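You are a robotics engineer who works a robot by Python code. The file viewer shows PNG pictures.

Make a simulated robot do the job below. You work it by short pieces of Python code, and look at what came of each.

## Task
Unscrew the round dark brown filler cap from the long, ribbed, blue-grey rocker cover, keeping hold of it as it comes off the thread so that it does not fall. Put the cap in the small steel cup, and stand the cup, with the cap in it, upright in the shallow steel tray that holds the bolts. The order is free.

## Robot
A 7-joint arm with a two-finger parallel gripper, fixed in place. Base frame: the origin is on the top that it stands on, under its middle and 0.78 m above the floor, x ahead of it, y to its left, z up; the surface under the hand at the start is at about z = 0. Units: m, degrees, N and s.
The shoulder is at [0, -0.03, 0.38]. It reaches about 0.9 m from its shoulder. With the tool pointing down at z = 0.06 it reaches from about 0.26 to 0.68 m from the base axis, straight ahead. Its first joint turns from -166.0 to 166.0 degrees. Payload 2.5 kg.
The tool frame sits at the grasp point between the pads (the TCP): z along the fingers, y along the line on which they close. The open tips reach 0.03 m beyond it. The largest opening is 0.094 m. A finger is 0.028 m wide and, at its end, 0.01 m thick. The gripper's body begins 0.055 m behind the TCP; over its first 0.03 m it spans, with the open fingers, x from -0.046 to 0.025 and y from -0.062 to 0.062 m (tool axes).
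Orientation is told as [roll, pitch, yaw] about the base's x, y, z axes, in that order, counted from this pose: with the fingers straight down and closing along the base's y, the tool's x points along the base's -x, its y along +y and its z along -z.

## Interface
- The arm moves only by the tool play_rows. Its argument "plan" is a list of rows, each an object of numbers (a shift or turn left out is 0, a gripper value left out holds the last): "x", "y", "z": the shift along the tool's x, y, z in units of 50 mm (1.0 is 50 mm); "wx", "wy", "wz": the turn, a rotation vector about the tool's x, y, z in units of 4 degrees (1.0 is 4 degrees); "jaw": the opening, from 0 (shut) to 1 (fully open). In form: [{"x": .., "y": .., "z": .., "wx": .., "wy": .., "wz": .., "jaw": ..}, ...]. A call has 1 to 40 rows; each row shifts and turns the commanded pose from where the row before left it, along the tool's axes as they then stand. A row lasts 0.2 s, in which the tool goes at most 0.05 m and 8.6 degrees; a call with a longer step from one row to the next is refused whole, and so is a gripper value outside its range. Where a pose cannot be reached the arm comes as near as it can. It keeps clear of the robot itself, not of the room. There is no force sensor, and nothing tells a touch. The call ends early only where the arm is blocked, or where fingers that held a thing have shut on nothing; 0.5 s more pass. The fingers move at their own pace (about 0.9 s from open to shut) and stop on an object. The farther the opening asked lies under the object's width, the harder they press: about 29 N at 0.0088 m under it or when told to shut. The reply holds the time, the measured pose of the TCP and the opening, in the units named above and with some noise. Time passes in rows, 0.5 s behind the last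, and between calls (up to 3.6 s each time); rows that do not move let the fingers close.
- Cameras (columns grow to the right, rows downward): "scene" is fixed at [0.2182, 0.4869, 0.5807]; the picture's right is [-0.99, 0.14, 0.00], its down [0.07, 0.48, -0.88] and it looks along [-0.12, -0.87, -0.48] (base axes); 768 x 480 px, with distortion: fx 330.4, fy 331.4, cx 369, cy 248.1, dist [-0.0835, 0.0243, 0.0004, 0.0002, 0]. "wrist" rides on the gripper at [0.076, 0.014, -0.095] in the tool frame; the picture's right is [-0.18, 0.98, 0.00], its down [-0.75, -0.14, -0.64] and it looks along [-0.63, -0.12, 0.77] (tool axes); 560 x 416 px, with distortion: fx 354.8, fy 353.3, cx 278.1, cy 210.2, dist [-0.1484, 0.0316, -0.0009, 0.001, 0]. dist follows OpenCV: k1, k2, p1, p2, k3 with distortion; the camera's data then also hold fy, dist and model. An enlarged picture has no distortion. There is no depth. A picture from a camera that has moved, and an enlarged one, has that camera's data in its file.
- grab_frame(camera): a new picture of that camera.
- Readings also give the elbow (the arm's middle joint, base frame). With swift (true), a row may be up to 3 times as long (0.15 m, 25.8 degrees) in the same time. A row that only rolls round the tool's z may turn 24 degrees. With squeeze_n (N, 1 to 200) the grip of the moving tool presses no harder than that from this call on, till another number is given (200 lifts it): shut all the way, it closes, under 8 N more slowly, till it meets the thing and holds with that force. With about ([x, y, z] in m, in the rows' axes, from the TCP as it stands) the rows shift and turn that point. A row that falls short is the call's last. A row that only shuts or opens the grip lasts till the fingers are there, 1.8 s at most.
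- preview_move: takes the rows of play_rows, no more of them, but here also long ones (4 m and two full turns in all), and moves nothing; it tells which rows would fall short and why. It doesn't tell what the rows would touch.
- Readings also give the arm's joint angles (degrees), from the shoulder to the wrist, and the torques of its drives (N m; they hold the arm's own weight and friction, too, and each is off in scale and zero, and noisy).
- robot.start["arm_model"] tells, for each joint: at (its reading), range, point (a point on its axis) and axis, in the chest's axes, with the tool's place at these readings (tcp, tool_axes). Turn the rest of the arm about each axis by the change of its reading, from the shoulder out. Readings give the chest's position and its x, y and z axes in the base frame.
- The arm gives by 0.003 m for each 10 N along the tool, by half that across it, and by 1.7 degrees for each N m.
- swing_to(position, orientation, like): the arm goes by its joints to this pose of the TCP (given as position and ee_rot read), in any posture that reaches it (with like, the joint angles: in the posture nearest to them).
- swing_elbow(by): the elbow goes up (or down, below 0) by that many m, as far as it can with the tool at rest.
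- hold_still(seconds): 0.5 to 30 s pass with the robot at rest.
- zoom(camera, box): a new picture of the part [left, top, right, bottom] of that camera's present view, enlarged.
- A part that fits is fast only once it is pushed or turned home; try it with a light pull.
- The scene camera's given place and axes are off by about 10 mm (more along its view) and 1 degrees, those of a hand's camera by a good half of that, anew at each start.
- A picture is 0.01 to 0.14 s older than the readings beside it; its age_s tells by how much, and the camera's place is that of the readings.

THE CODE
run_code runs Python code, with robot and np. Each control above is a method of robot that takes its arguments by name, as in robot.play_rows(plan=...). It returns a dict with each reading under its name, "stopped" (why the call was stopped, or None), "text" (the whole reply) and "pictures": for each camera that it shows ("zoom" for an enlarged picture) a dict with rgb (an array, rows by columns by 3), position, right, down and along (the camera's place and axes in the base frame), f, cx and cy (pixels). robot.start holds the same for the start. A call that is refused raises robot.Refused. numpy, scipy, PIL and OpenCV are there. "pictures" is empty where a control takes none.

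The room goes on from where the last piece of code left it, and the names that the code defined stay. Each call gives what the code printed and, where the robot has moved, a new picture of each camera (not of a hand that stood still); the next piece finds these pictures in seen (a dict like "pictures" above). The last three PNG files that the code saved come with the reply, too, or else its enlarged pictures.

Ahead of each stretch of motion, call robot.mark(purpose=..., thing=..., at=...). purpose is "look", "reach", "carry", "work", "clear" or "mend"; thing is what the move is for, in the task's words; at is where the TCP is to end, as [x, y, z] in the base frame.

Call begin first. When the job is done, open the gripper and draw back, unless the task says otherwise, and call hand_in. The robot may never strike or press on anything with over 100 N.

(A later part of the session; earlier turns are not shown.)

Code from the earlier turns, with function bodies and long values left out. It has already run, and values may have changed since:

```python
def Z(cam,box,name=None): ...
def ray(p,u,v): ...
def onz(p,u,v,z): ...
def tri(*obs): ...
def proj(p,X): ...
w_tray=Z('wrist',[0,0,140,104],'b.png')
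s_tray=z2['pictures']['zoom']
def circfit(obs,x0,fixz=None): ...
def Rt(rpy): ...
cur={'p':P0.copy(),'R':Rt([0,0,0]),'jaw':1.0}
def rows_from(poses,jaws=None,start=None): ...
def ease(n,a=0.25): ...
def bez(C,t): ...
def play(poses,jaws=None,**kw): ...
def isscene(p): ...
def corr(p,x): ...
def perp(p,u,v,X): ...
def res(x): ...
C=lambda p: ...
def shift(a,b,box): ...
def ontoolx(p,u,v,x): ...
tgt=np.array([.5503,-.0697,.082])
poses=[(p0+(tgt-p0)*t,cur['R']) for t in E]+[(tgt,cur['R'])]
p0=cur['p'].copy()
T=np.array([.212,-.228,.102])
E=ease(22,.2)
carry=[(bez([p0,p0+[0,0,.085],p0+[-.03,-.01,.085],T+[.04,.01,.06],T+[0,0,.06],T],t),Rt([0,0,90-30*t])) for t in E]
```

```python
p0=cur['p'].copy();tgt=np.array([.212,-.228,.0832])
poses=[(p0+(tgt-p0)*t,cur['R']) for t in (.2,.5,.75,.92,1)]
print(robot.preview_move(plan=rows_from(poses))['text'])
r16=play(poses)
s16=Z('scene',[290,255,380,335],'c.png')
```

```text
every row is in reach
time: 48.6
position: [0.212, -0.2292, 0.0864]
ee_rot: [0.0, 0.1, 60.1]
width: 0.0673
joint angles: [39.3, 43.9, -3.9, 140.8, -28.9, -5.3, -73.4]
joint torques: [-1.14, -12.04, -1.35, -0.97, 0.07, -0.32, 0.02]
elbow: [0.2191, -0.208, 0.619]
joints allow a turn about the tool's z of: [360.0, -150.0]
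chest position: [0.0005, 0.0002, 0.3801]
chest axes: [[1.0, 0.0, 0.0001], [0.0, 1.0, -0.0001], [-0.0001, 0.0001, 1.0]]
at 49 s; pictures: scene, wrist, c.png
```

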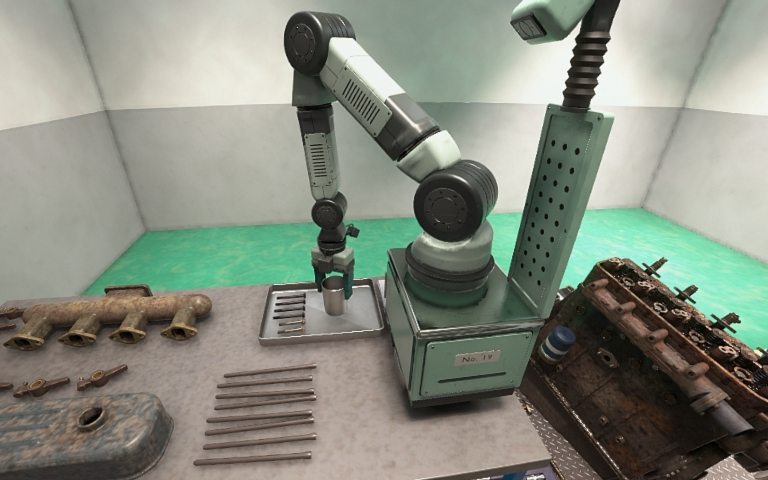

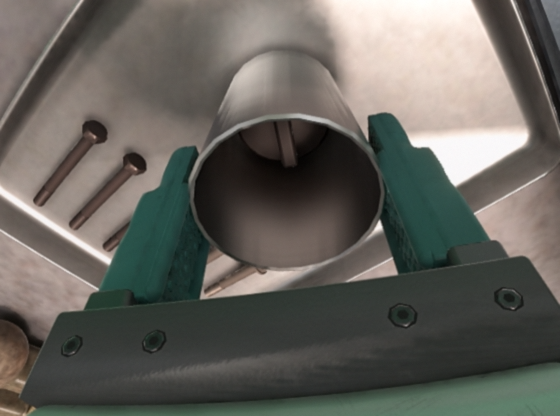

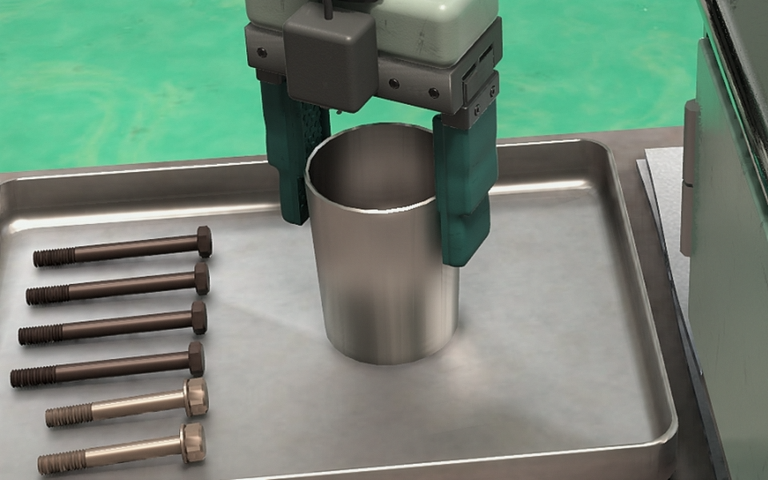

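```python
p0=cur['p'].copy();tgt=np.array([.232,-.24,.21])
E=ease(10,.4)
poses=[(p0,cur['R'])]+[(bez([p0,p0+[0,0,.05],p0+[0,0,.09],tgt],t),cur['R']) for t in E]
pv=robot.preview_move(plan=rows_from(poses))['text'];print(pv)
if 'every row' in pv:
    robot.mark(purpose='clear',thing='steel cup',at=tgt.tolist())
    r17=play(poses,[1]*len(poses))
    s17=Z('scene',[250,250,410,350],'a.png')
    w17=Z('wrist',[190,0,440,186],'b.png')
    s17b=Z('scene',[0,320,240,480],'c.png')
```

```text
every row is in reach
time: 51.6
position: [0.2319, -0.2414, 0.2104]
ee_rot: [0.0, 0.1, 60.0]
width: 0.094
joint angles: [60.6, 22.4, 20.7, 138.9, -22.1, 21.5, -80.7]
joint torques: [-0.98, -11.73, -0.06, -2.97, 0.14, 0.06, -0.06]
elbow: [0.0968, -0.1729, 0.7042]
joints allow a turn about the tool's z of: [340.0, -140.0]
chest position: [0.0005, 0.0002, 0.3801]
chest axes: [[1.0, 0.0, 0.0], [0.0, 1.0, 0.0], [0.0, 0.0, 1.0]]
at 52 s; pictures: scene, wrist, a.png, b.png, c.png
```

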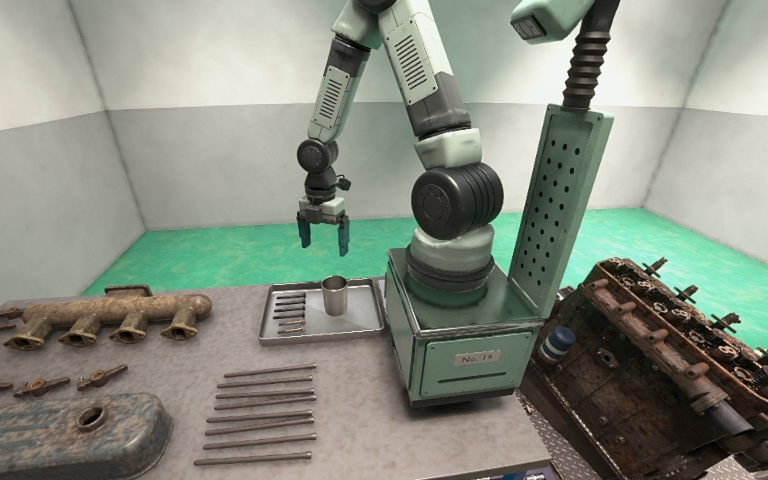

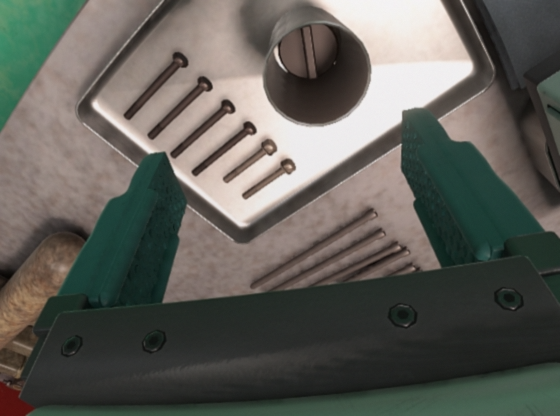

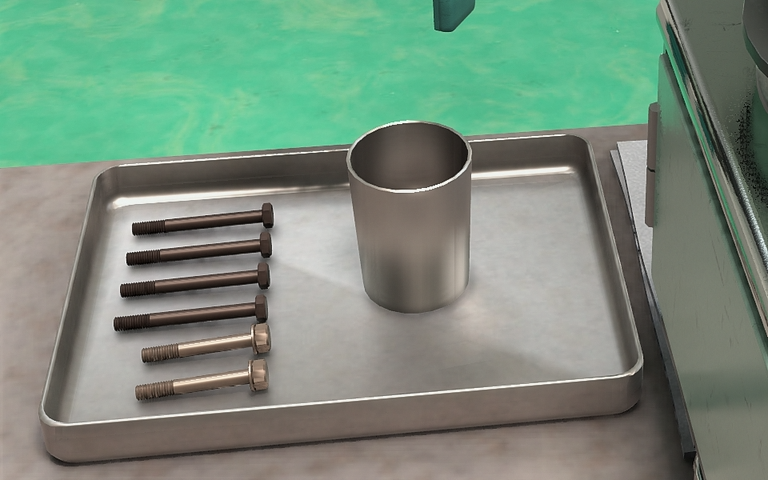

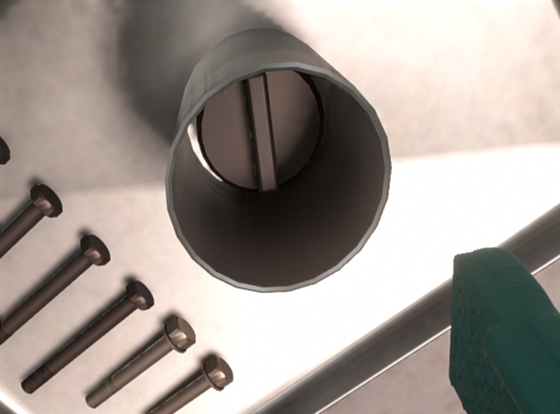

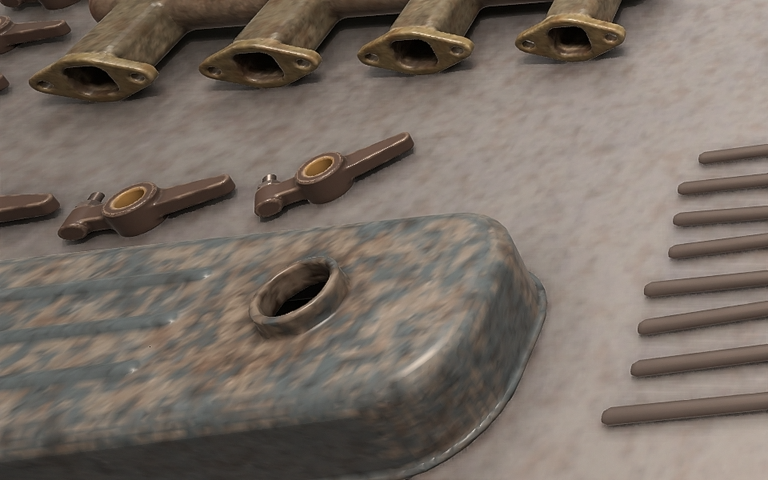

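Request:
hand_in()

```text
Handed in.
```

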